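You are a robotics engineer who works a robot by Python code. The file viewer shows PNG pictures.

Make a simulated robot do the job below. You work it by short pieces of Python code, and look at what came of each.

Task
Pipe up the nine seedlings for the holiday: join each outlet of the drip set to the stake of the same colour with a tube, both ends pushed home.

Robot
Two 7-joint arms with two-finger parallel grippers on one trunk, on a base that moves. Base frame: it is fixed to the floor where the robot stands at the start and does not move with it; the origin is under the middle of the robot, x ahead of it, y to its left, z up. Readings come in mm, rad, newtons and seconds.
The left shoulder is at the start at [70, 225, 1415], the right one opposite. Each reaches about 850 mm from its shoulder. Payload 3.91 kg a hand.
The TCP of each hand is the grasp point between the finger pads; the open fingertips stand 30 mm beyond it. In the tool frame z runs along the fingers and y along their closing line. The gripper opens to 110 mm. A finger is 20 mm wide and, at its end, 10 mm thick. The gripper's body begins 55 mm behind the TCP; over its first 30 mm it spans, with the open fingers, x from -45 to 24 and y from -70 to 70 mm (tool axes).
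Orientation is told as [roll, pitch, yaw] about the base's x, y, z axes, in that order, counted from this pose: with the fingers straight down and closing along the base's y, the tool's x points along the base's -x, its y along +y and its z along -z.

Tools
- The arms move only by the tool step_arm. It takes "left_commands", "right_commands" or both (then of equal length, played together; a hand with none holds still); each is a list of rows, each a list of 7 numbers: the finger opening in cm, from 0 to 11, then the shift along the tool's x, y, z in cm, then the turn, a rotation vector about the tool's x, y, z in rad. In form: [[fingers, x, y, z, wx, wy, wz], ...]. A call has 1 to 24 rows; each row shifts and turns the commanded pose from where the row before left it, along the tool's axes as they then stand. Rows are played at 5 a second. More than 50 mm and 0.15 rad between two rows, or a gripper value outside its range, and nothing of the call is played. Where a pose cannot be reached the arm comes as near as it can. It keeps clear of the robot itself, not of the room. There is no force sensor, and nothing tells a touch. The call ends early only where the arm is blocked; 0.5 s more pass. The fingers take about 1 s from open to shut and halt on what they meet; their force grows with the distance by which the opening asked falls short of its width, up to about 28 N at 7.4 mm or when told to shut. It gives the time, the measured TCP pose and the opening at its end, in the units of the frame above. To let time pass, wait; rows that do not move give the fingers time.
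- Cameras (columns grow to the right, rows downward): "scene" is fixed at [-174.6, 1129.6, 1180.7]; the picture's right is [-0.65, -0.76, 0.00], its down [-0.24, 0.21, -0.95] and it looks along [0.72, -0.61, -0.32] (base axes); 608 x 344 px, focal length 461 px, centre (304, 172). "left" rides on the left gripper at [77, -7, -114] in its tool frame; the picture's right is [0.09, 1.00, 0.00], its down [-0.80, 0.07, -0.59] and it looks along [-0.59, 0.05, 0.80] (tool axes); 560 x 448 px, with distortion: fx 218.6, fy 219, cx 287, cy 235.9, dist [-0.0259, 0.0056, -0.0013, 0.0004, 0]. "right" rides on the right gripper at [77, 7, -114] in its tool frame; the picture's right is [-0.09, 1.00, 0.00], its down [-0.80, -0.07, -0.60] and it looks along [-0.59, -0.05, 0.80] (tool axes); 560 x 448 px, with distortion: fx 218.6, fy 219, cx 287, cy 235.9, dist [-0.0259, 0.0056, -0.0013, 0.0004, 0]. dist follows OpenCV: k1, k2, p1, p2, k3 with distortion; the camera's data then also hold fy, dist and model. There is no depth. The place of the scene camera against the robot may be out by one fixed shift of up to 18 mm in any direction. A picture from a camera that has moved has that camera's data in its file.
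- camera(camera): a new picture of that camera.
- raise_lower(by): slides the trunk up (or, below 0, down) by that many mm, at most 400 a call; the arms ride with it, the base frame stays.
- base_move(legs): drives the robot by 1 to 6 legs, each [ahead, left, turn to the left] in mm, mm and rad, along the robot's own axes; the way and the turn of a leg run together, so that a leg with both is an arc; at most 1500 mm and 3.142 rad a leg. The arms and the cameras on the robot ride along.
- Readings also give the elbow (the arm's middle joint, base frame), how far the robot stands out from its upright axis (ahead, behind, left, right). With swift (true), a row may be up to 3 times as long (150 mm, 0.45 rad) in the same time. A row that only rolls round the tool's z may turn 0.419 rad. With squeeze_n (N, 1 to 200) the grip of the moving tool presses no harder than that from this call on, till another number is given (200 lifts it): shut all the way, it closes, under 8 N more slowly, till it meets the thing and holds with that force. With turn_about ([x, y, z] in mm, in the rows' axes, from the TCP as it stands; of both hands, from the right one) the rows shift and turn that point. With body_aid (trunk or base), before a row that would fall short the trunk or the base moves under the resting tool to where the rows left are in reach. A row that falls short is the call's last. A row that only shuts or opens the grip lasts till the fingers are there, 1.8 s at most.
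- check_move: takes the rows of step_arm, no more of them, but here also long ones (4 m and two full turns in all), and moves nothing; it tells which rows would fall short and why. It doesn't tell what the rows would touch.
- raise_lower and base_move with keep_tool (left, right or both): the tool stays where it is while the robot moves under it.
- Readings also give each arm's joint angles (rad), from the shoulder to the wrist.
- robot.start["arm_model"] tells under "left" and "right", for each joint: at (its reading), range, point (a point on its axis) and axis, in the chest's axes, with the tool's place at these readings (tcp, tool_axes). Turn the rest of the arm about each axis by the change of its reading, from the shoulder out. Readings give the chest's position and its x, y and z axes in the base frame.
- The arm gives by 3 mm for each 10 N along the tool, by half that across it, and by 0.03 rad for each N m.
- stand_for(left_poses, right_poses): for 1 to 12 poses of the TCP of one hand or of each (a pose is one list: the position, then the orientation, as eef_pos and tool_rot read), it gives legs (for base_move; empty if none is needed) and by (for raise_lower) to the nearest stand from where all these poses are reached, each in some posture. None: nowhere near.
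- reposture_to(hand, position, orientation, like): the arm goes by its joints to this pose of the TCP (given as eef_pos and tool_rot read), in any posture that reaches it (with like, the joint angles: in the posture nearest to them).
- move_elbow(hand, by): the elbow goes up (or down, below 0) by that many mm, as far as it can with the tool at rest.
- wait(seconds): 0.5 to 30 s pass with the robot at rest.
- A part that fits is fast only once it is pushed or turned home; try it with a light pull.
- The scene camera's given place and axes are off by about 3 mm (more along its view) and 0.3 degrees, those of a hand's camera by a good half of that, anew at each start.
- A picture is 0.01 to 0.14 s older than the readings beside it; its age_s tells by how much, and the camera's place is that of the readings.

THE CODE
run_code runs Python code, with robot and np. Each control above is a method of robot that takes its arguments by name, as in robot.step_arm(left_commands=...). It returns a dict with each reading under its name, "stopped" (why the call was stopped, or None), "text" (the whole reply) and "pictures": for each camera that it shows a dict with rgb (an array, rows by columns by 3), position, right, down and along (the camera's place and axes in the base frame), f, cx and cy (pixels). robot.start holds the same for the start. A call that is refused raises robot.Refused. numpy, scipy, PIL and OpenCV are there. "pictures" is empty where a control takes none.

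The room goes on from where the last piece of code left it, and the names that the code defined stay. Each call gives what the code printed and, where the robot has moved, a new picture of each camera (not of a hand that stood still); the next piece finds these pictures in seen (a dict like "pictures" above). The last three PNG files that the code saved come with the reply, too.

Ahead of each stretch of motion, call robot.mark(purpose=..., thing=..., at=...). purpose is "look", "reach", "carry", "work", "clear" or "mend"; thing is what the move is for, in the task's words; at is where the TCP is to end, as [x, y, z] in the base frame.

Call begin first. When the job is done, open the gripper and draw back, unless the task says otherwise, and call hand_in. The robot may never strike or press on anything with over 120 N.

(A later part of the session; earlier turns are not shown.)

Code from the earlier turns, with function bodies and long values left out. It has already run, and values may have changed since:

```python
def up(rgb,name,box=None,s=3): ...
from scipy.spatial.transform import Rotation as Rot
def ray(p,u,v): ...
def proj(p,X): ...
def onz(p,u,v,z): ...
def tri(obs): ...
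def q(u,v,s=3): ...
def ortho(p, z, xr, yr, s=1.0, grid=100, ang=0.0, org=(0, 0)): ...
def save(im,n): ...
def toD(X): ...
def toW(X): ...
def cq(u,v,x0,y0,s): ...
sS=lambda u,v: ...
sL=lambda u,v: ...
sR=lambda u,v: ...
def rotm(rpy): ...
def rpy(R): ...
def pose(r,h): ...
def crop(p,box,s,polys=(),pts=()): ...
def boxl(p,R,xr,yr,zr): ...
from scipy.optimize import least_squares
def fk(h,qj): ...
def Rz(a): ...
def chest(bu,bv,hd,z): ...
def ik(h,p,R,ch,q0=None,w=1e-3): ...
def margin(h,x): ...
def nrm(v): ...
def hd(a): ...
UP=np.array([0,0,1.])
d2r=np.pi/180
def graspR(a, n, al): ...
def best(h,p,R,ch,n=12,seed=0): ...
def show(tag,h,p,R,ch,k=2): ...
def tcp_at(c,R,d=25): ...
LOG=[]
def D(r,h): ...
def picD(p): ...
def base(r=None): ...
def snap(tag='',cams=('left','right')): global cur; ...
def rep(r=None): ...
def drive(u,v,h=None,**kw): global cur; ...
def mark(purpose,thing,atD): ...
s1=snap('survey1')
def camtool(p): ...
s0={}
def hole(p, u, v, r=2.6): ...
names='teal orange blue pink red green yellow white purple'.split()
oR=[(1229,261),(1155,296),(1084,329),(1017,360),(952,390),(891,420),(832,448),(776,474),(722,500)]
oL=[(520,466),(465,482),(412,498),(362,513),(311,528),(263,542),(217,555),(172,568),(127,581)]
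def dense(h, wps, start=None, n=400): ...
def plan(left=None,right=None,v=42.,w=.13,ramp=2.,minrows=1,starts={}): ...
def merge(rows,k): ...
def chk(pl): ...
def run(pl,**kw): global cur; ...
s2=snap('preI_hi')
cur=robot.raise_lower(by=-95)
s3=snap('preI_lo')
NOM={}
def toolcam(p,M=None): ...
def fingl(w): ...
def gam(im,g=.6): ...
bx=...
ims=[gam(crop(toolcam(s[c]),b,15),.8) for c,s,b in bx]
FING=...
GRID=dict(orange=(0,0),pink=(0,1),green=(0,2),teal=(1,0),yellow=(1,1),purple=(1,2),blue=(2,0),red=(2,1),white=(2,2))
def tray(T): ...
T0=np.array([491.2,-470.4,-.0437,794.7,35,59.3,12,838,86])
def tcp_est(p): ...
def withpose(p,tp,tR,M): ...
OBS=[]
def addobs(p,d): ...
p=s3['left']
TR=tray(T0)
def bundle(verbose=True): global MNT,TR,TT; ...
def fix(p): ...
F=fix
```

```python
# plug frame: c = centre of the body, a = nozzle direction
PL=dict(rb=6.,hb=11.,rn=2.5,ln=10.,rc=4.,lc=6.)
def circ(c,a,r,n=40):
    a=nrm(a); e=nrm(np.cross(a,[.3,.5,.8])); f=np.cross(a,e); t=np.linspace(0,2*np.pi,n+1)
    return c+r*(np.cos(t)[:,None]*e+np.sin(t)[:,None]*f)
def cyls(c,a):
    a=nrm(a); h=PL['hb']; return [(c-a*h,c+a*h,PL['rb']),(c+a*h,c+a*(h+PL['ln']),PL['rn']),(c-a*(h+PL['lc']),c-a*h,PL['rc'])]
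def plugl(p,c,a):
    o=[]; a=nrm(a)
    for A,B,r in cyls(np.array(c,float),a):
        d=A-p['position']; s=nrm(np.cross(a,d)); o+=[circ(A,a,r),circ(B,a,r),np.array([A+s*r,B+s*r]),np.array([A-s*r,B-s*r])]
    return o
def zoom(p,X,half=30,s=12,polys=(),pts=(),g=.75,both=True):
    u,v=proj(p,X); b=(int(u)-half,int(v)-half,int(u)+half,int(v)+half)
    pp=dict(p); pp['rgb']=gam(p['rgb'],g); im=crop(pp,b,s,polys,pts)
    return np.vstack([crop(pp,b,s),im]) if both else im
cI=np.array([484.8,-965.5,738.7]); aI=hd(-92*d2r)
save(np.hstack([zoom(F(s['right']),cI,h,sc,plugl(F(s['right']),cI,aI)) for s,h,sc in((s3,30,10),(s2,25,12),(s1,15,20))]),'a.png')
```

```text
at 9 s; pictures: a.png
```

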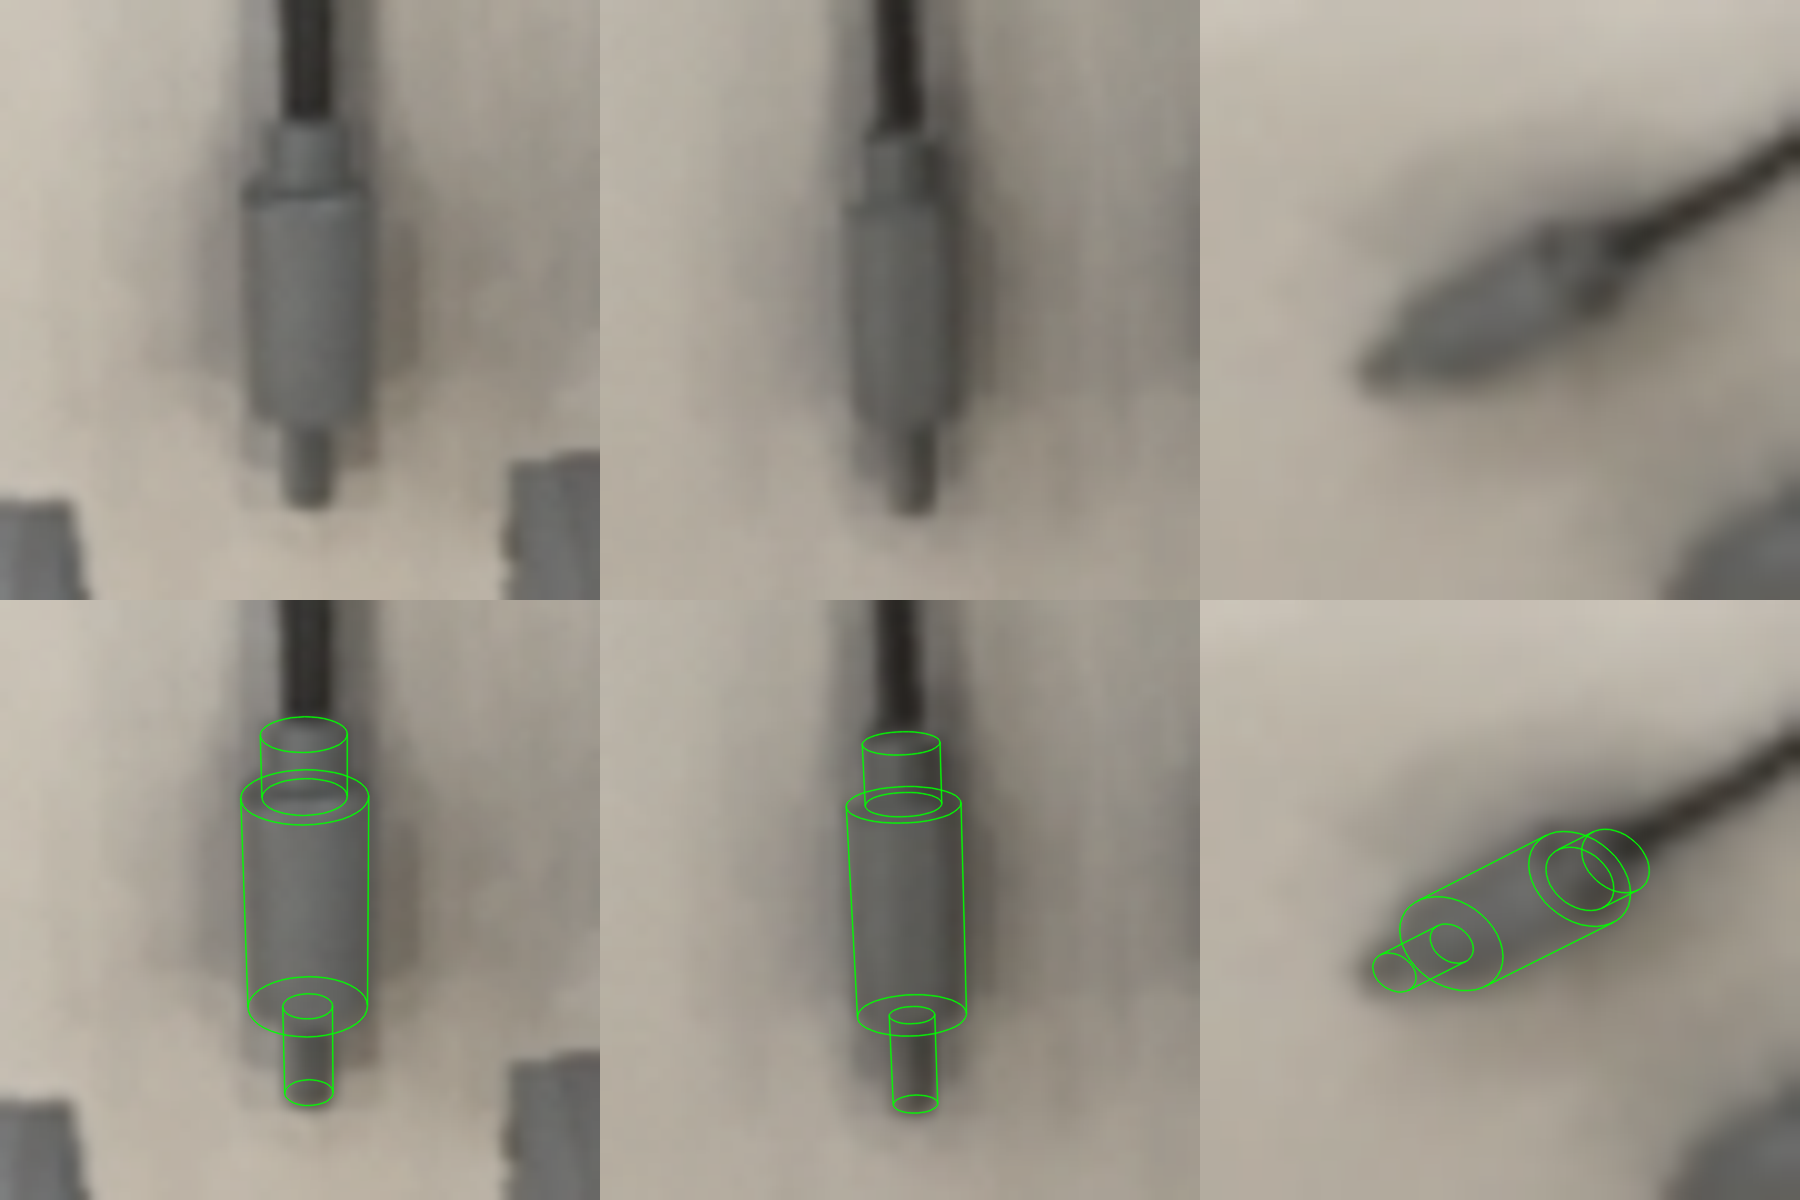

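```python
def look(tag='',cams=('left','right')):
    global V
    s=snap(tag,cams); V={c:(F(p) if c!='scene' else p) for c,p in s.items()}; V['t']=cur['clock']; return V
V={'right':F(s3['right']),'left':F(s3['left']),'t':cur['clock']}
def here(h):
    if V.get('t')==cur['clock'] and h in V: return V[h]['tp'],V[h]['tR']
    return D(cur,h)
_plan=plan
def plan(left=None,right=None,**kw):
    return _plan(left,right,starts={h:here(h) for h in('left','right')},**kw)
nI=nrm([-np.sin(3*d2r),0,np.cos(3*d2r)]); RI=graspR(aI,nI,87*d2r)
gI=tcp_at(cI-2.5*aI,RI,26)
mark('reach','plug of the tube at the right',gI)
pl=plan(right=[(.5,gI-RI[:,2]*28,RI,2.6),(1,gI,RI,2.6)],v=20)
chk(pl); run(pl); rep(); look('atI')
p=V['right']; print('target',gI,'is',p['tp'],'plug in tool',p['tR'].T@(cI-p['tp']))
save(zoom(p,cI,40,8,plugl(p,cI,aI)),'a.png')
```

```text
rows 6 | every row is in reach
TEXT ["right joints allow a turn about the tool's z of: [1.92, -3.84]"]
off right [ 3.1 -1.8  1.9] 0.006
left [ 523.2 -136.9  952.9] z [-0.  0. -1.] w 110.2 q [0.468, 1.471, -0.75, 2.049, -1.361, -0.206, 2.084] el [ 354.    86.6 1280.3]
right [ 486.7 -963.4  766.5] z [ 0.05 -0.06 -1.  ] w 26.0 q [0.899, 0.248, 0.175, 0.148, -0.003, -0.997, 0.932] el [ 241.3 -755.3 1147.3]
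base [61.0, -365.715, -0.381] chest z 1312.1 stopped None t 10.8
target [ 483.6 -961.6  764.6] is [ 485.7 -963.5  766.4] plug in tool [-0.5 -2.2 27.7]
at 11 s; pictures: scene, right, a.png
```

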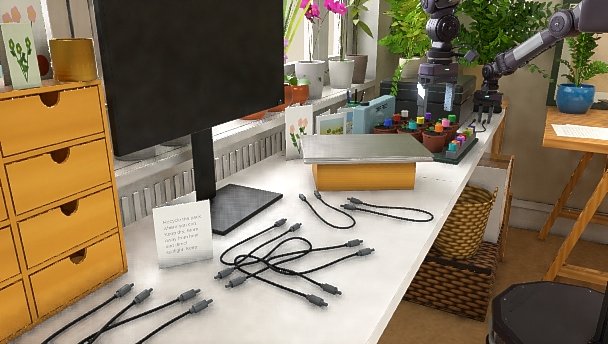

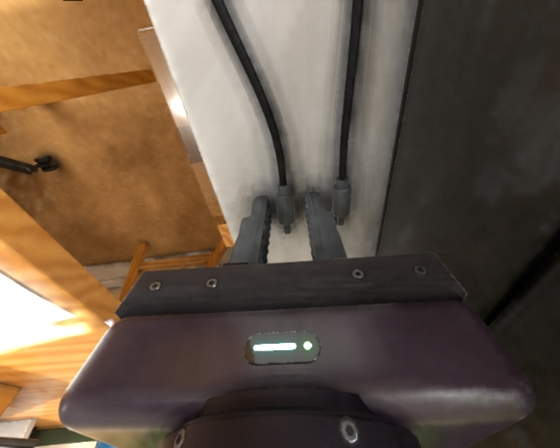

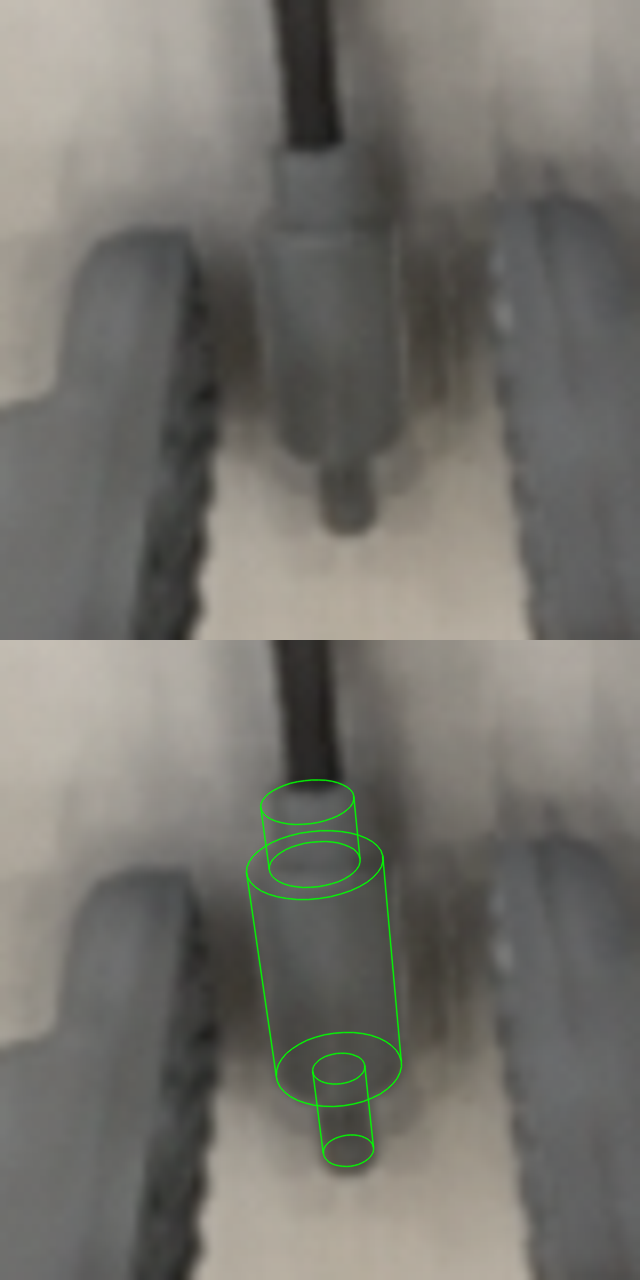

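```python
def step(h,rows,**kw):
    return run(({h+'_commands':[[float(x) for x in r] for r in rows]},{}),**kw)
step('right',[[2.6,.2,-.15,.19,0,0,0],[0,0,0,0,0,0,0]])
rep(); look('gripI'); p=V['right']; print('is',p['tp'],'plug in tool',p['tR'].T@(cI-p['tp']))
save(zoom(p,cI,40,8,plugl(p,cI,aI)),'a.png')
```

```text
TEXT ["right joints allow a turn about the tool's z of: [2.094, -4.014]"]
left [ 523.1 -137.3  953.1] z [-0.  0. -1.] w 110.2 q [0.471, 1.464, -0.749, 2.044, -1.365, -0.208, 2.082] el [ 353.1   81.7 1279.1]
right [ 480.3 -963.2  765.4] z [ 0.03 -0.06 -1.  ] w 11.5 q [0.902, 0.25, 0.166, 0.136, 0.002, -1.004, 0.932] el [ 240.2 -760.6 1148.7]
base [60.833, -365.863, -0.381] chest z 1311.3 stopped None t 11.9
is [ 479.2 -963.   766.3] plug in tool [-0.7  4.8 27.9]
at 12 s; pictures: scene, right, a.png
```

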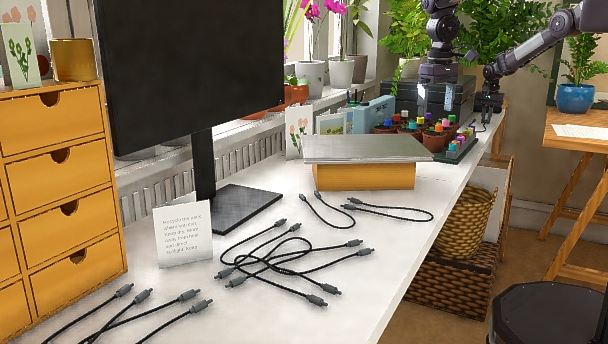

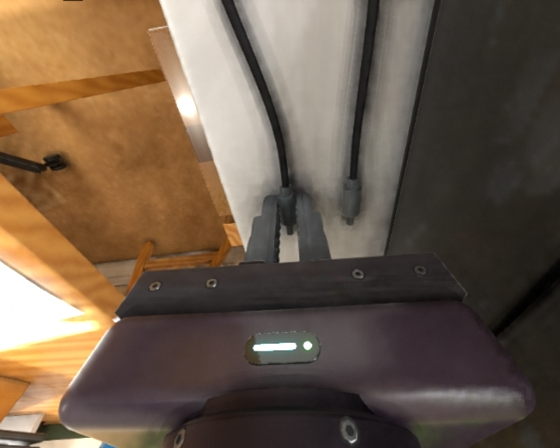

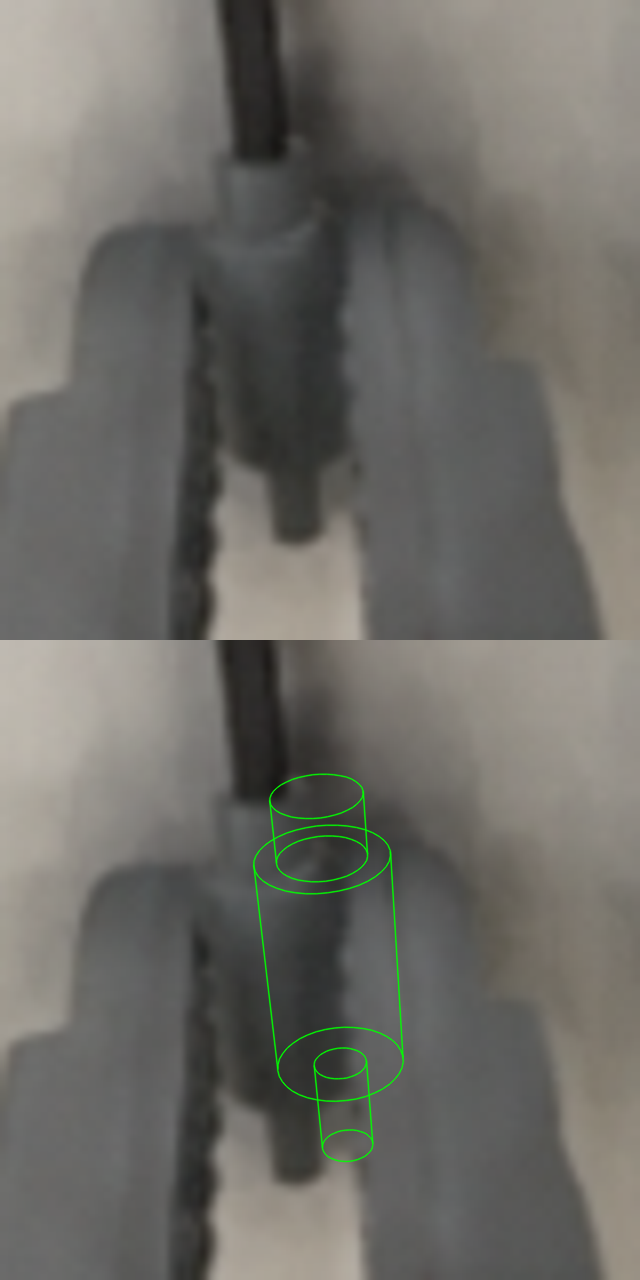

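```python
mark('carry','tube to the purple outlet',[485,-610,810])
cur=robot.raise_lower(by=110); rep()
look('liftI',('left','right','scene'))
up(V['right']['rgb'],'a.png',s=2); up(V['scene']['rgb'],'b.png',(400,20,560,160),7)
```

```text
left [ 524.4 -139.6 1063.1] z [-0.01  0.   -1.  ] w 110.2 q [0.45, 1.477, -0.731, 2.056, -1.36, -0.204, 2.087] el [ 352.9   86.1 1391.5]
right [ 485.7 -962.8  869. ] z [ 0.04 -0.06 -1.  ] w 11.4 q [0.892, 0.248, 0.166, 0.145, -0.014, -0.988, 0.948] el [ 237.6 -755.4 1252.8]
base [61.056, -365.845, -0.381] chest z 1421.4 stopped None t 13.9
at 15 s; pictures: scene, right, left, a.png, b.png
```

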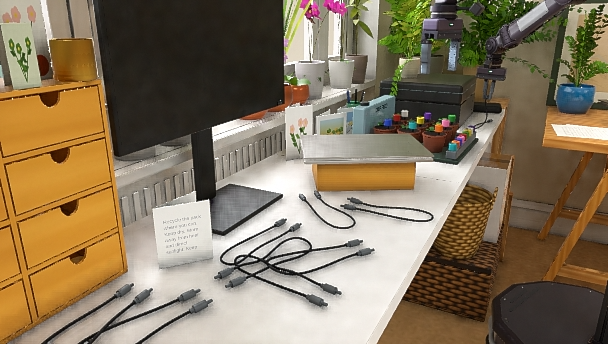

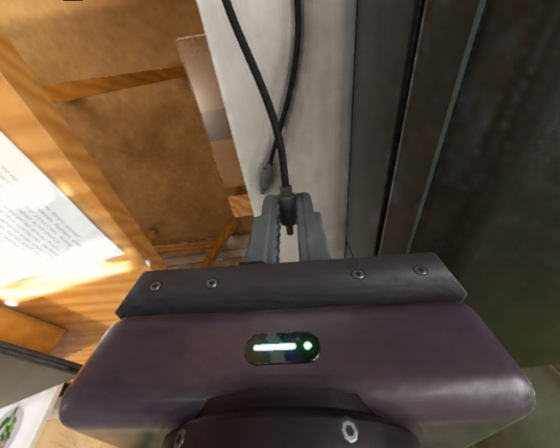

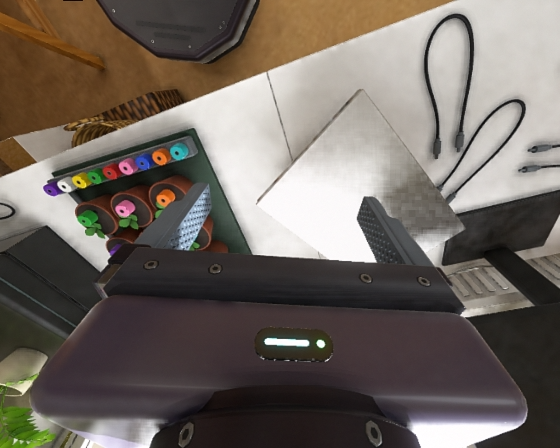

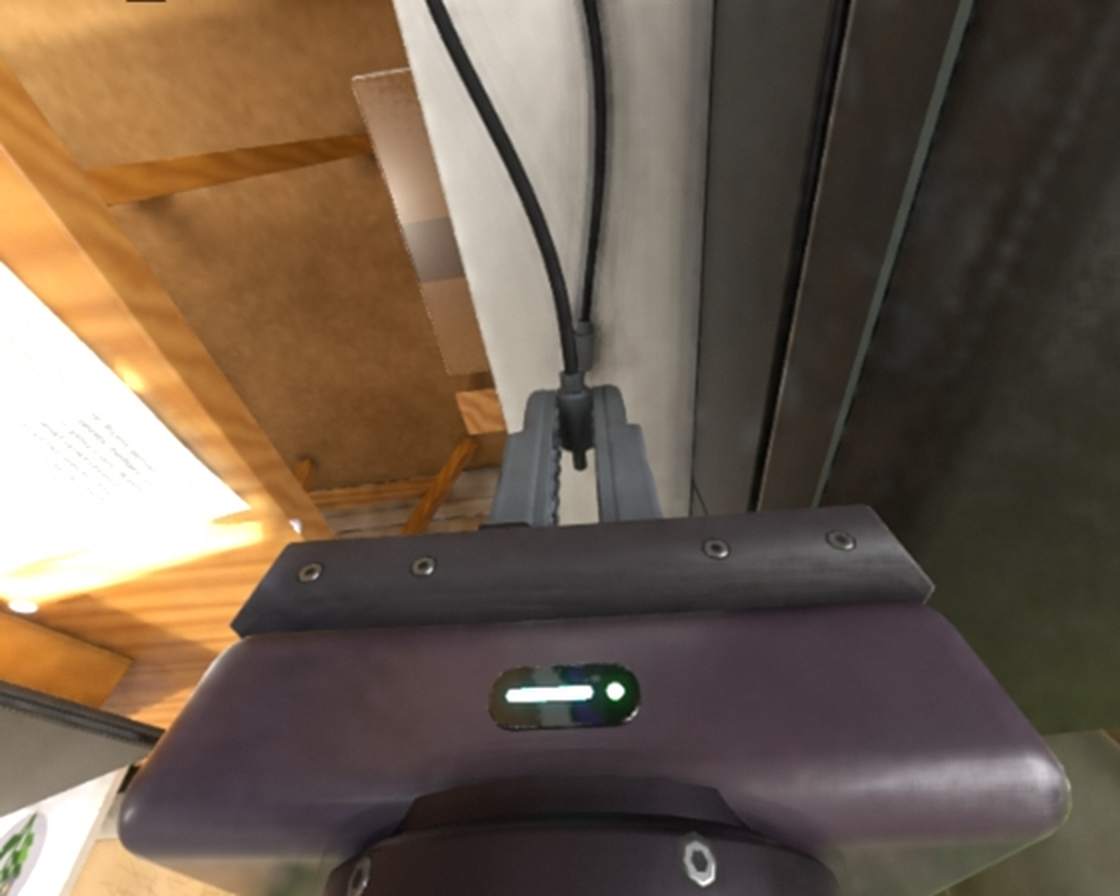

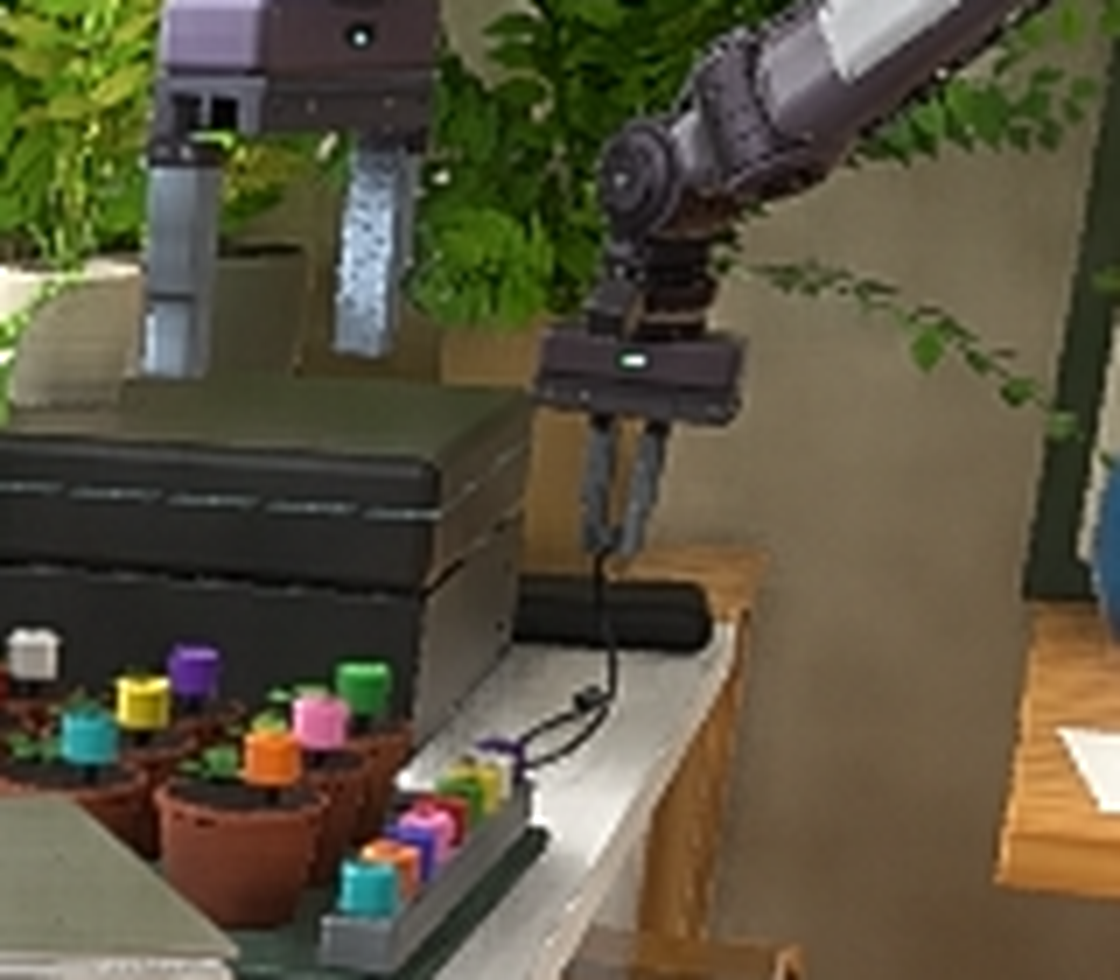

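```python
look('liftI2',('left','right','scene')); print(LOG[-1][1]['clock'])
up(V['right']['rgb'],'a.png',(150,0,450,260),4); up(V['scene']['rgb'],'b.png',(440,60,540,160),10); up(V['left']['rgb'],'c.png',(0,160,100,260),8)
```

```text
13.9
at 17 s; pictures: a.png, b.png, c.png
```

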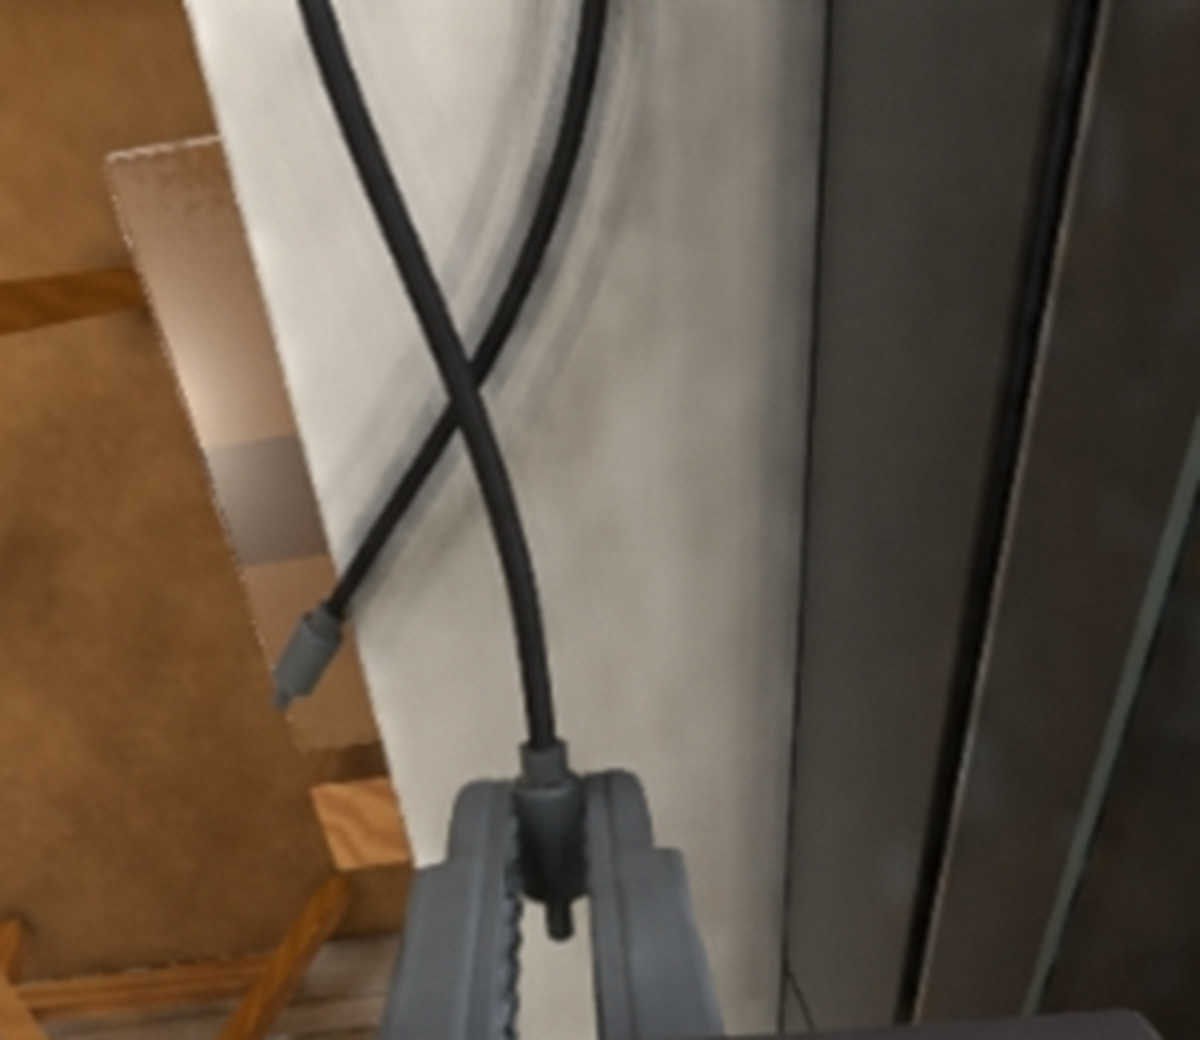

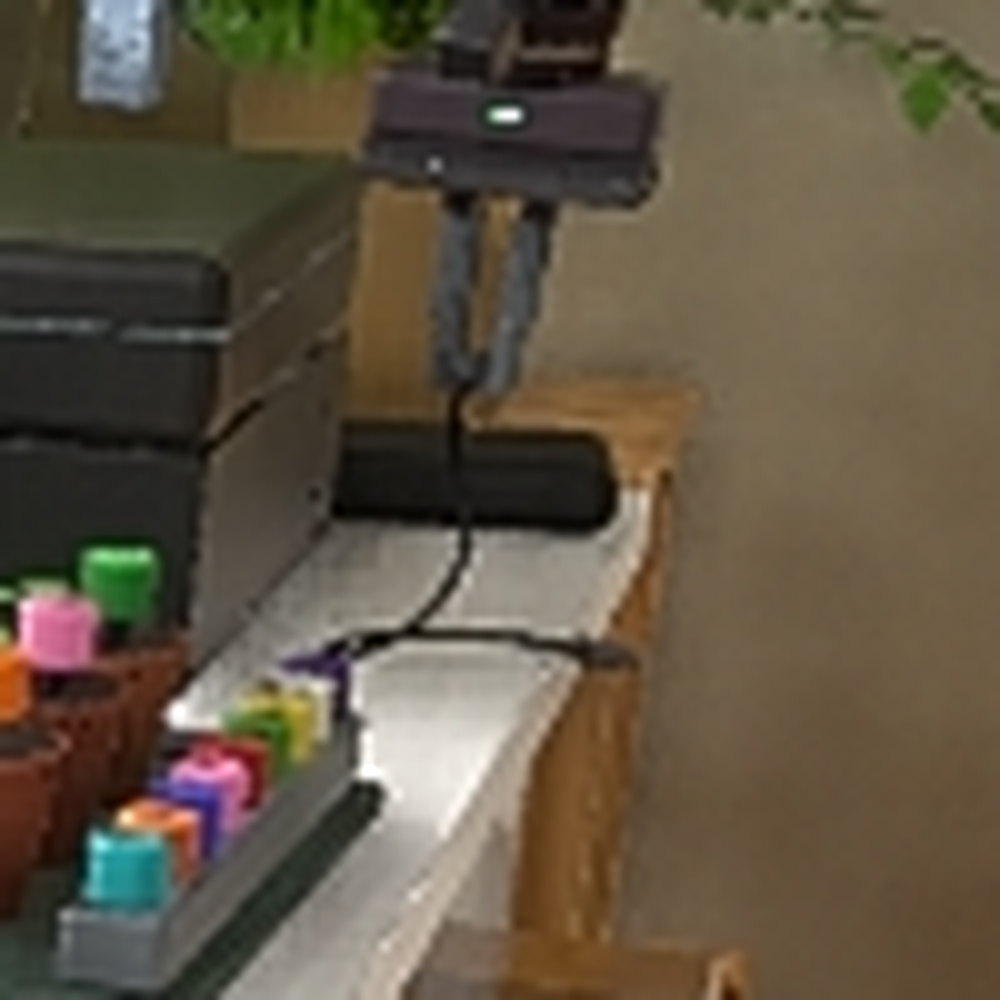

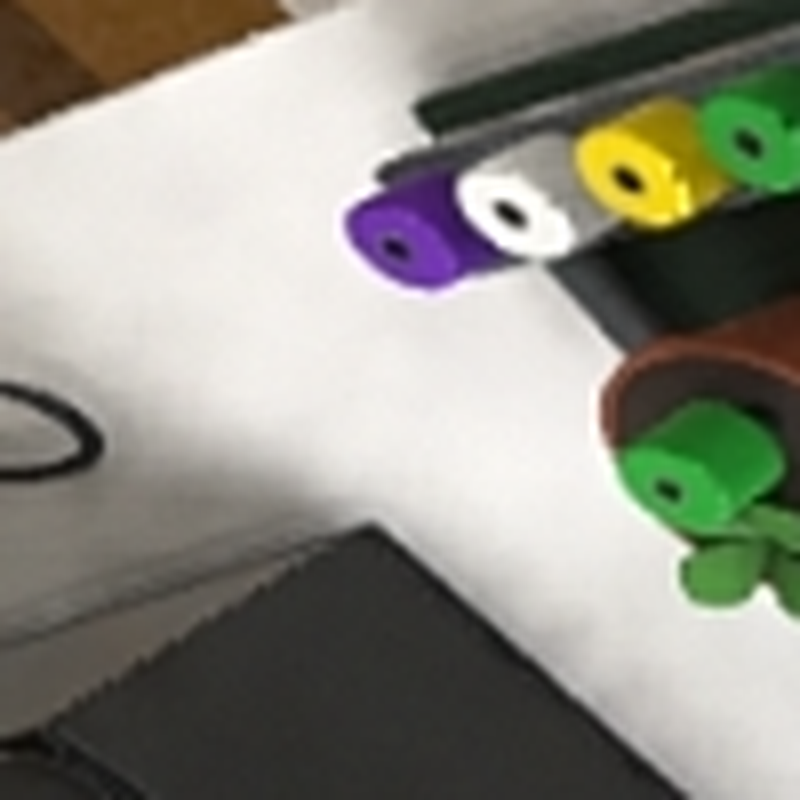

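```python
AT=TT[2]
Ro=graspR(-UP,hd(np.pi),87*d2r)
Rs=graspR(-UP,hd(np.pi/2),50*d2r)
Rmid=graspR(hd(-140*d2r)*np.cos(.3)-UP*np.sin(.3),UP,87*d2r)
pl=plan(right=[(.25,[478,-930,1000],graspR(hd(-105*d2r),UP,87*d2r),0),(.6,[470,-830,1110],Rmid,0),(1,[470,-720,1130],Ro,0)],
        left=[(.2,None,None,11),(1,[570,-450,1010],Rs,5)],v=40,w=.13)
chk(pl)
def sim(pl,ch=None,q0={}):
    for h,(Pk,Rk) in pl[1].items():
        c=ch or (toD(cur['chest position']),Rz(base()[2])); x=np.array(q0.get(h,cur[h+'_joint angles'])); mm=9;out=[]
        for i,(p,R) in enumerate(zip(Pk,Rk)):
            x,e,pts=ik(h,p,R,c,x,w=3e-3)
            if i%4==0 or i==len(Pk)-1: print(h,i,'e%.3f'%e,np.array2string(x,precision=2),np.round(pts[3]))
sim(pl)
```

```text
rows 24 | left hand would fall short: row 17, 18, 19, 20, 21, 22, 23 (row 17: joint 5, 7 at its end (1 is at the shoulder); short by 15.0 mm and 0.105 rad; another posture of the arm reaches the last pose; with body_aid the robot looks for a place from which the rows are in reach)
right hand would fall short: row 17, 18, 19, 20, 21, 22, 23 (row 17: the arm would meet the robot's body; short by 8.0 mm and 0.105 rad; another posture of the arm reaches the last pose; with body_aid the robot looks for a place from which the rows are in reach)
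left 0 e0.000 [ 0.45  1.46 -0.73  2.04 -1.37 -0.21  2.08] [ 355.   81. 1388.]
left 4 e0.000 [ 0.45  1.46 -0.73  2.04 -1.37 -0.21  2.08] [ 355.   81. 1388.]
left 8 e0.000 [ 0.62  1.31 -0.85  1.92 -1.45 -0.14  2.31] [ 380.   59. 1356.]
left 12 e0.000 [ 0.67  1.13 -0.87  1.75 -1.42 -0.    2.69] [ 404.   27. 1320.]
left 16 e0.019 [ 0.41  0.87 -0.48  1.6  -1.45 -0.06  2.98] [ 386.  -11. 1246.]
left 20 e0.181 [ 0.12  0.36  0.07  1.54 -1.45 -0.38  2.98] [ 305. -102. 1148.]
left 24 e0.126 [ 0.13 -0.16  0.44  1.52 -1.45 -0.88  2.98] [ 252. -241. 1130.]
right 0 e0.011 [ 0.9   0.24  0.17  0.12  0.   -0.97  0.94] [ 241. -759. 1257.]
right 4 e0.000 [ 0.57  0.17  0.16  1.01  0.14 -1.57  1.05] [ 190. -714. 1183.]
right 8 e0.000 [ 0.49  0.1   0.12  1.42  0.38 -1.95  1.34] [ 182. -690. 1169.]
right 12 e0.000 [ 0.37 -0.08  0.22  1.72  0.47 -1.94  1.55] [ 172. -629. 1150.]
right 16 e0.000 [ 0.3  -0.38  0.35  1.92  0.92 -1.75  1.15] [ 181. -540. 1159.]
right 20 e0.314 [ 0.34 -0.38  0.41  1.88  1.45 -1.99  0.69] [ 189. -545. 1163.]
right 24 e0.680 [ 0.29 -0.38  0.34  1.94  1.45 -1.99  0.8 ] [ 178. -539. 1158.]
at 17 s; pictures: scene
```

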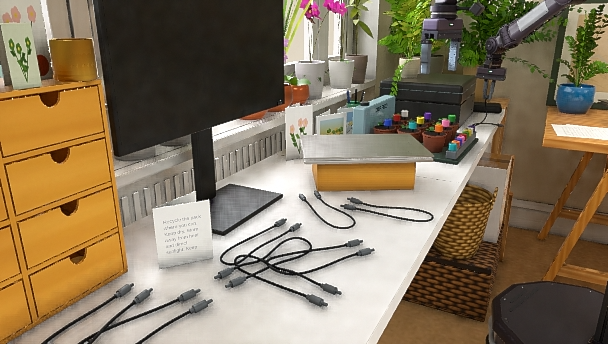

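```python
ch=(toD(cur['chest position']),Rz(base()[2]))
for nd in(-90,-110,-130,-150,-180):
    for tag,c in(('ins',[487,-610,806]),('hold',[520,-680,1100])):
        R=graspR(-UP,hd(nd*d2r),87*d2r); o=best('right',tcp_at(c,R),R,ch,n=20)
        pos=[t for t in o if t[1][6]>0][:1]; neg=[t for t in o if t[1][6]<=0][:1]
        print(nd,tag,*['| %.2f q=%s el=%s'%(m,np.array2string(x,precision=2),np.round(e)) for m,x,e in pos+neg])
```

```text
-90 ins
-90 hold | 0.28 q=[ 1.15  0.5  -1.86  0.65  0.01  1.73 -2.16] el=[ 229. -809. 1306.]
-110 ins
-110 hold | 0.02 q=[ 0.96  0.57 -1.14  0.71 -1.39  1.14  2.98] el=[ 196. -818. 1279.] | 0.75 q=[ 1.06  0.81 -1.69  1.13  0.07  1.25 -2.11] el=[ 147. -861. 1311.]
-130 ins
-130 hold | 0.96 q=[ 0.9   1.   -1.6   1.46  0.26  0.82 -2.04] el=[  85. -877. 1310.]
-150 ins
-150 hold | 0.81 q=[ 0.75  1.08 -1.57  1.7   0.46  0.38 -2.07] el=[  52. -877. 1306.]
-180 ins | 0.35 q=[ 0.13 -0.05 -0.03  0.39 -0.56  0.9   2.62] el=[ 106. -608. 1127.] | 0.35 q=[ 0.12 -0.01 -0.69  0.44  0.5   0.89 -2.65] el=[  99. -605. 1125.]
-180 hold | 0.02 q=[-0.29 -0.38  0.33  1.89 -0.78 -0.17  2.9 ] el=[  30. -479. 1146.] | 0.57 q=[ 0.26  0.91 -1.17  1.89  0.69 -0.14 -2.43] el=[  17. -831. 1230.]
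at 17 s; pictures: none, as the robot has not moved
```

```python
def swing(z0,z1):
    ax=np.cross(z0,z1); s=np.linalg.norm(ax)
    return np.zeros(3) if s<1e-9 else ax/s*np.arctan2(s,z0@z1)
def rollpath(Ra,Rb,turns=0):
    sw=swing(Ra[:,2],Rb[:,2]); Rm=Rot.from_rotvec(sw).as_matrix()@Ra
    ro=Rot.from_matrix(Rm.T@Rb).as_rotvec()[2]+2*np.pi*turns
    return (lambda s,r=None:Rot.from_rotvec(sw*s).as_matrix()@Ra@Rz(ro*(s if r is None else r))),ro
pr,Rr=here('right'); pL,RL=here('left')
Ro=graspR(-UP,hd(-165*d2r),87*d2r)
fr,ro=rollpath(Rr,Ro,-1); fl,lo=rollpath(RL,Rs,1); print(ro,lo,rollpath(RL,Rs,0)[1])
wr=[(.15,[478,-940,960],fr(.03,.05),0),(.3,[480,-890,1040],fr(.15,.2),0),(.5,[490,-820,1090],fr(.4,.45),0),(.75,[495,-750,1110],fr(.72,.75),0),(1,[490,-700,1120],Ro,0)]
wl=[(t,pL+(np.array([560,-430,1020])-pL)*t,fl(t),11-6*t) for t in(.2,.4,.6,.8,1)]
pl=plan(right=wr,left=wl,v=40,w=.14); chk(pl); sim(pl)
```

```text
-4.953024600949755 4.335509070902215 -1.9476762362773714
rows 43 | right hand would fall short: row 9, 10, 11, 12, 13, 14, 15 (row 9: the arm would meet the robot's body; short by 7.0 mm and 0.105 rad; another posture of the arm reaches the last pose; with body_aid the robot looks for a place from which the rows are in reach)
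left 0 e0.000 [ 0.45  1.46 -0.73  2.04 -1.37 -0.21  2.08] [ 355.   81. 1388.]
left 4 e0.000 [ 0.45  1.44 -0.74  2.03 -1.3  -0.17  1.67] [ 357.   79. 1382.]
left 8 e0.000 [ 0.47  1.38 -0.76  2.01 -1.25 -0.15  1.16] [ 364.   72. 1366.]
left 12 e0.000 [ 0.49  1.33 -0.78  2.   -1.19 -0.14  0.72] [ 369.   66. 1355.]
left 16 e0.000 [ 0.49  1.3  -0.8   1.97 -1.13 -0.11  0.35] [ 372.   62. 1347.]
left 20 e0.000 [ 0.5   1.26 -0.82  1.95 -1.07 -0.09 -0.  ] [ 376.   56. 1338.]
left 24 e0.000 [ 0.52  1.22 -0.86  1.92 -0.99 -0.07 -0.45] [ 381.   49. 1327.]
left 28 e0.000 [ 0.54  1.18 -0.9   1.89 -0.93 -0.04 -0.8 ] [ 386.   41. 1318.]
left 32 e0.000 [ 0.55  1.14 -0.95  1.85 -0.84 -0.   -1.21] [ 390.   33. 1309.]
left 36 e0.000 [ 0.59  1.07 -1.02  1.8  -0.75  0.01 -1.69] [ 399.   19. 1297.]
left 40 e0.000 [ 0.62  1.02 -1.09  1.75 -0.65  0.06 -2.15] [ 406.    6. 1288.]
left 43 e0.000 [ 0.64  0.99 -1.12  1.71 -0.59  0.1  -2.38] [ 409.   -2. 1283.]
right 0 e0.011 [ 0.9   0.24  0.17  0.12  0.   -0.97  0.94] [ 241. -759. 1257.]
right 4 e0.000 [ 0.59  0.19  0.24  0.8  -0.09 -1.34  0.9 ] [ 190. -723. 1188.]
right 8 e0.000 [ 0.47  0.11  0.35  1.19 -0.33 -1.55  0.69] [ 173. -693. 1165.]
right 12 e0.000 [ 0.44 -0.04  0.52  1.42 -0.64 -1.64  0.34] [ 182. -652. 1158.]
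right 16 e0.000 [ 0.45 -0.19  0.69  1.57 -0.95 -1.6  -0.03] [ 195. -611. 1160.]
right 20 e0.000 [ 0.54 -0.34  0.93  1.62 -1.28 -1.61 -0.44] [ 225. -579. 1181.]
right 24 e0.030 [ 0.48 -0.38  0.89  1.7  -1.45 -1.49 -0.79] [ 214. -562. 1175.]
right 28 e0.024 [ 0.35 -0.38  0.82  1.78 -1.45 -1.26 -1.28] [ 187. -550. 1160.]
right 32 e0.000 [ 0.15 -0.22  0.63  1.81 -1.37 -0.82 -1.67] [ 123. -573. 1132.]
right 36 e0.000 [ 0.05 -0.26  0.62  1.81 -1.3  -0.53 -2.29] [  99. -550. 1130.]
right 40 e0.000 [-0.04 -0.27  0.57  1.81 -1.24 -0.33 -2.89] [  78. -538. 1129.]
right 43 e0.000 [-0.21  0.09  0.22  1.85 -0.84 -0.02 -2.98] [  -5. -614. 1125.]
at 17 s; pictures: scene
```

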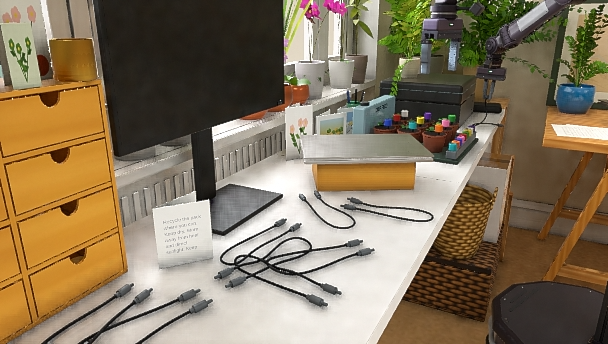

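```python
def via(Ra,zs,Rb,turns):
    # parallel transport along the list of finger directions, with the remaining roll spread over it
    Rl=[];R=Ra
    for z in list(zs)+[Rb[:,2]]:
        R=Rot.from_rotvec(swing(R[:,2],nrm(z))).as_matrix()@R; Rl.append(R)
    ro=Rot.from_matrix(R.T@Rb).as_rotvec()[2]+2*np.pi*turns
    return Rl,ro
def zdir(az,dn): return hd(az*d2r)*np.cos(dn*d2r)-UP*np.sin(dn*d2r)
Rl,ro=via(Rr,[zdir(0,86),zdir(20,65),zdir(25,40),zdir(25,20)],Ro,-1); print(ro)
fr_=[0.02,.15,.42,.72,1]
Pr=[[476,-945,950],[480,-900,1030],[490,-830,1090],[495,-760,1110],[490,-700,1120]]
wr=[(t,p,R@Rz(ro*f),0) for t,p,R,f in zip((.12,.28,.5,.75,1),Pr,Rl,fr_)]
pl=plan(right=wr,v=40,w=.14); chk(pl); sim(pl)
```

```text
-5.131189183390481
rows 42 | every row is in reach
right 0 e0.011 [ 0.9   0.24  0.17  0.12  0.   -0.97  0.94] [ 241. -759. 1257.]
right 4 e0.000 [ 0.53  0.12  0.39  1.05 -0.19 -1.51  0.81] [ 185. -701. 1175.]
right 8 e0.000 [ 0.53 -0.09  0.75  1.32 -0.54 -1.6   0.41] [ 204. -647. 1170.]
right 12 e0.000 [ 0.6  -0.28  1.03  1.47 -0.89 -1.61 -0.  ] [ 233. -603. 1186.]
right 16 e0.000 [ 0.85 -0.38  1.46  1.47 -1.27 -1.73 -0.45] [ 281. -593. 1234.]
right 20 e0.066 [ 1.12 -0.38  1.86  1.42 -1.45 -1.99 -1.05] [ 317. -607. 1292.]
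right 24 e0.182 [ 1.27 -0.38  2.18  1.48 -1.45 -1.99 -1.82] [ 331. -610. 1327.]
right 28 e0.146 [ 1.41 -0.38  2.45  1.59 -1.45 -1.99 -2.56] [ 340. -610. 1362.]
right 32 e0.212 [ 1.45 -0.38  2.55  1.59 -1.45 -1.99 -2.98] [ 342. -610. 1372.]
right 36 e0.773 [ 1.42 -0.38  2.52  1.51 -1.45 -1.99 -2.98] [ 341. -609. 1364.]
right 40 e1.272 [ 1.07 -0.38  1.79  1.11 -1.45 -1.99 -2.98] [ 312. -606. 1282.]
right 42 e1.374 [ 1.02 -0.38  1.6   1.09 -1.45 -1.99 -2.98] [ 307. -604. 1272.]
at 17 s; pictures: scene
```

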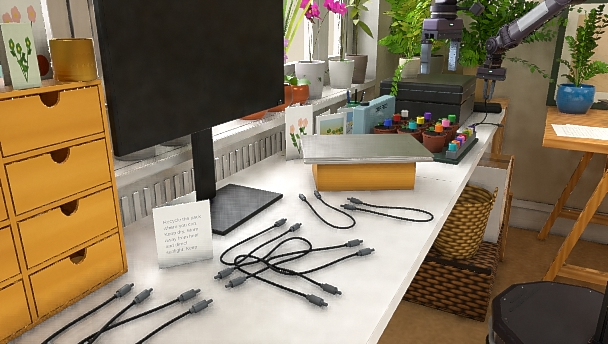

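```python
pl=plan(right=wr,left=wl,v=40,w=.14); r=chk(pl)
if 'every row' in r['text']:
    mark('carry','tube to the purple outlet',[490,-700,1120])
    run(pl); rep()
    cur=robot.wait(seconds=2)
    look('holdI',('left','right','scene'))
    up(V['left']['rgb'],'a.png',s=2); up(V['scene']['rgb'],'b.png',(380,0,580,160),7)
```

```text
rows 45 | right hand would fall short: row 8, 9, 10, 11, 12, 13, 14, 15, 16, 17, 18, 19, 20, 21, 22, 23 (row 8: the arm would meet the robot's body; short by 8.0 mm and 0.14 rad; another posture of the arm reaches the last pose; with body_aid the robot looks for a place from which the rows are in reach)
at 17 s; pictures: scene
```

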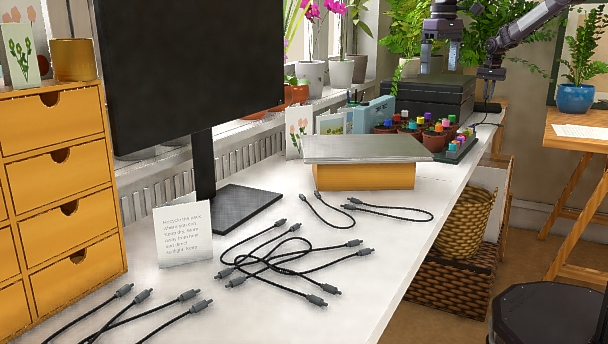

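```python
ch=(toD(cur['chest position']),Rz(base()[2]))
plift=np.array([470,-935,985.]); Rlift=Rr
qa,_,_=ik('right',plift,Rlift,ch,np.array([.5,.12,.3,1.1,-.1,-1.5,.8]))
phold=np.array([490,-700,1120.])
qb,e,_=ik('right',phold,Ro,ch,np.array([.6,1.,-1.45,1.75,.55,.1,-2.2])); print(np.round(qa,2).tolist(),np.round(qb,2).tolist(),e)
def jpath(h,qa,qb,ch,n=10):
    for t in np.linspace(0,1,n+1):
        p,R,pts=fk(h,qa+(qb-qa)*t); print('%.1f'%t,ch[1]@p+ch[0],'z',np.array2string(ch[1]@R[:,2],precision=2),'tail',np.array2string(ch[1]@R[:,0],precision=2),'el',np.round(ch[1]@pts[3]+ch[0]))
jpath('right',qa,qb,ch)
pl=plan(right=[(1,plift,Rlift,0)],left=wl,v=40,w=.14); r=chk(pl)
```

```text
[0.5, 0.15, 0.23, 1.12, 0.02, -1.57, 0.94] [0.58, 1.13, -1.44, 1.88, 0.57, 0.08, -2.16] 1.6756778569145377e-07
0.0 [ 470. -935.  985.] z [ 0.05 -0.06 -1.  ] tail [ 0.04  1.   -0.05] el [ 176. -705. 1171.]
0.1 [ 503.8 -978.4 1036.6] z [ 0.17 -0.32 -0.93] tail [-0.3   0.88 -0.36] el [ 166. -728. 1177.]
0.2 [ 538.1 -999.5 1090.8] z [ 0.32 -0.53 -0.79] tail [-0.58  0.55 -0.6 ] el [ 155. -750. 1185.]
0.3 [ 570.5 -997.7 1140.3] z [ 0.47 -0.64 -0.61] tail [-0.74  0.09 -0.66] el [ 143. -772. 1194.]
0.4 [ 597.5 -975.1 1178.1] z [ 0.62 -0.66 -0.42] tail [-0.76 -0.38 -0.52] el [ 130. -791. 1205.]
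0.5 [ 615.5 -936.4 1200. ] z [ 0.76 -0.6  -0.26] tail [-0.65 -0.73 -0.21] el [ 115. -810. 1217.]
0.6 [ 621.1 -887.7 1204.5] z [ 0.87 -0.47 -0.14] tail [-0.44 -0.88  0.18] el [  99. -827. 1231.]
0.7 [ 611.6 -835.2 1193.5] z [ 0.95 -0.29 -0.07] tail [-0.21 -0.81  0.54] el [  82. -842. 1246.]
0.8 [ 585.9 -784.2 1171.6] z [ 0.99 -0.1  -0.04] tail [-0.03 -0.59  0.81] el [  64. -855. 1263.]
0.9 [ 544.5 -738.5 1144.9] z [ 1.    0.09 -0.04] tail [ 0.06 -0.29  0.96] el [  46. -866. 1280.]
1.0 [ 490. -700. 1120.] z [ 0.96  0.26 -0.05] tail [0.05 0.01 1.  ] el [  26. -874. 1300.]
rows 34 | every row is in reach
at 17 s; pictures: scene
```

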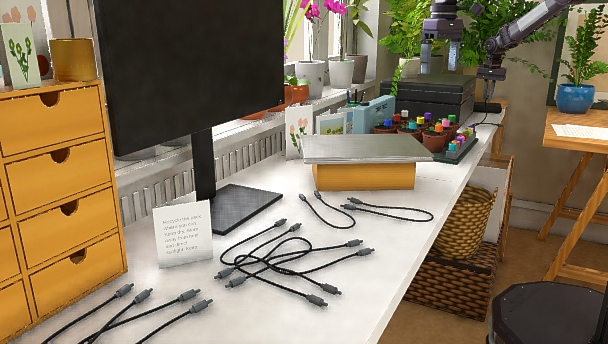

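```python
mark('carry','tube to the purple outlet',[490,-700,1120])
pL2=np.array([560,-430,1020.])
wl1=[(.5,pL+(pL2-pL)*.175,fl(.175),10),(1,pL+(pL2-pL)*.35,fl(.35),9)]
Rl,ro=via(Rr,[zdir(0,75)],Ro,-1)
pl=plan(right=[(.4,[474,-945,950],Rr,0),(1,[470,-880,1040],Rl[0]@Rz(-.6),0)],left=wl1,v=40,w=.14); r=chk(pl)
if 'every row' in r['text']:
    run(pl); rep()
    cur=robot.move_elbow(hand='right',by=130); print(cur['text'][-300:]); rep()
    look('holdI0',('left','right','scene'))
    up(V['right']['rgb'],'a.png',s=2); up(V['scene']['rgb'],'b.png',(380,0,580,160),7)
```

```text
rows 14 | every row is in reach
TEXT ["left joints allow a turn about the tool's z of: [3.491, -2.443]", "right joints allow a turn about the tool's z of: [3.84, -0.349]"]
off right [-2.4  2.3  1.8] 0.001
left [ 536.4 -240.4 1048.6] z [-0.   -0.3  -0.95] w 89.9 q [0.473, 1.325, -0.761, 2.005, -1.164, -0.126, 0.55] el [ 368.3   67.3 1350.3]
right [ 467.6 -877.7 1041.8] z [ 0.26  0.   -0.97] w 11.4 q [0.375, -0.07, 0.471, 1.529, -0.374, -1.662, 0.55] el [ 166.3 -635.3 1147. ]
base [61.056, -365.845, -0.381] chest z 1421.1 stopped None t 21.1
ach, approached as far as the arm can: row 1
trunk travel left (down, up): [-917.0, 23.0]
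robot x, y, heading: [192.4, -317.1, -0.001]
stands out: [605.0, 265.0, 587.0, 455.0]
chest position: [198.0, -312.7, 1423.1]
chest axes: [[1.0, -0.0012, -0.0039], [0.0012, 1.0, -0.0006], [0.0039, 0.0006, 1.0]]
left [ 536.4 -240.7 1048.3] z [-0.01 -0.3  -0.95] w 89.9 q [0.469, 1.325, -0.764, 2.004, -1.161, -0.127, 0.546] el [ 368.3   67.5 1350. ]
right [ 467.8 -878.2 1040.8] z [ 0.26  0.   -0.97] w 11.4 q [0.545, -0.019, 0.674, 1.306, -1.428, -1.693, 1.426] el [ 198.5 -664.8 1174.5]
base [61.056, -365.845, -0.381] chest z 1423.1 stopped None t 22.7
at 23 s; pictures: scene, right, left, a.png, b.png
```

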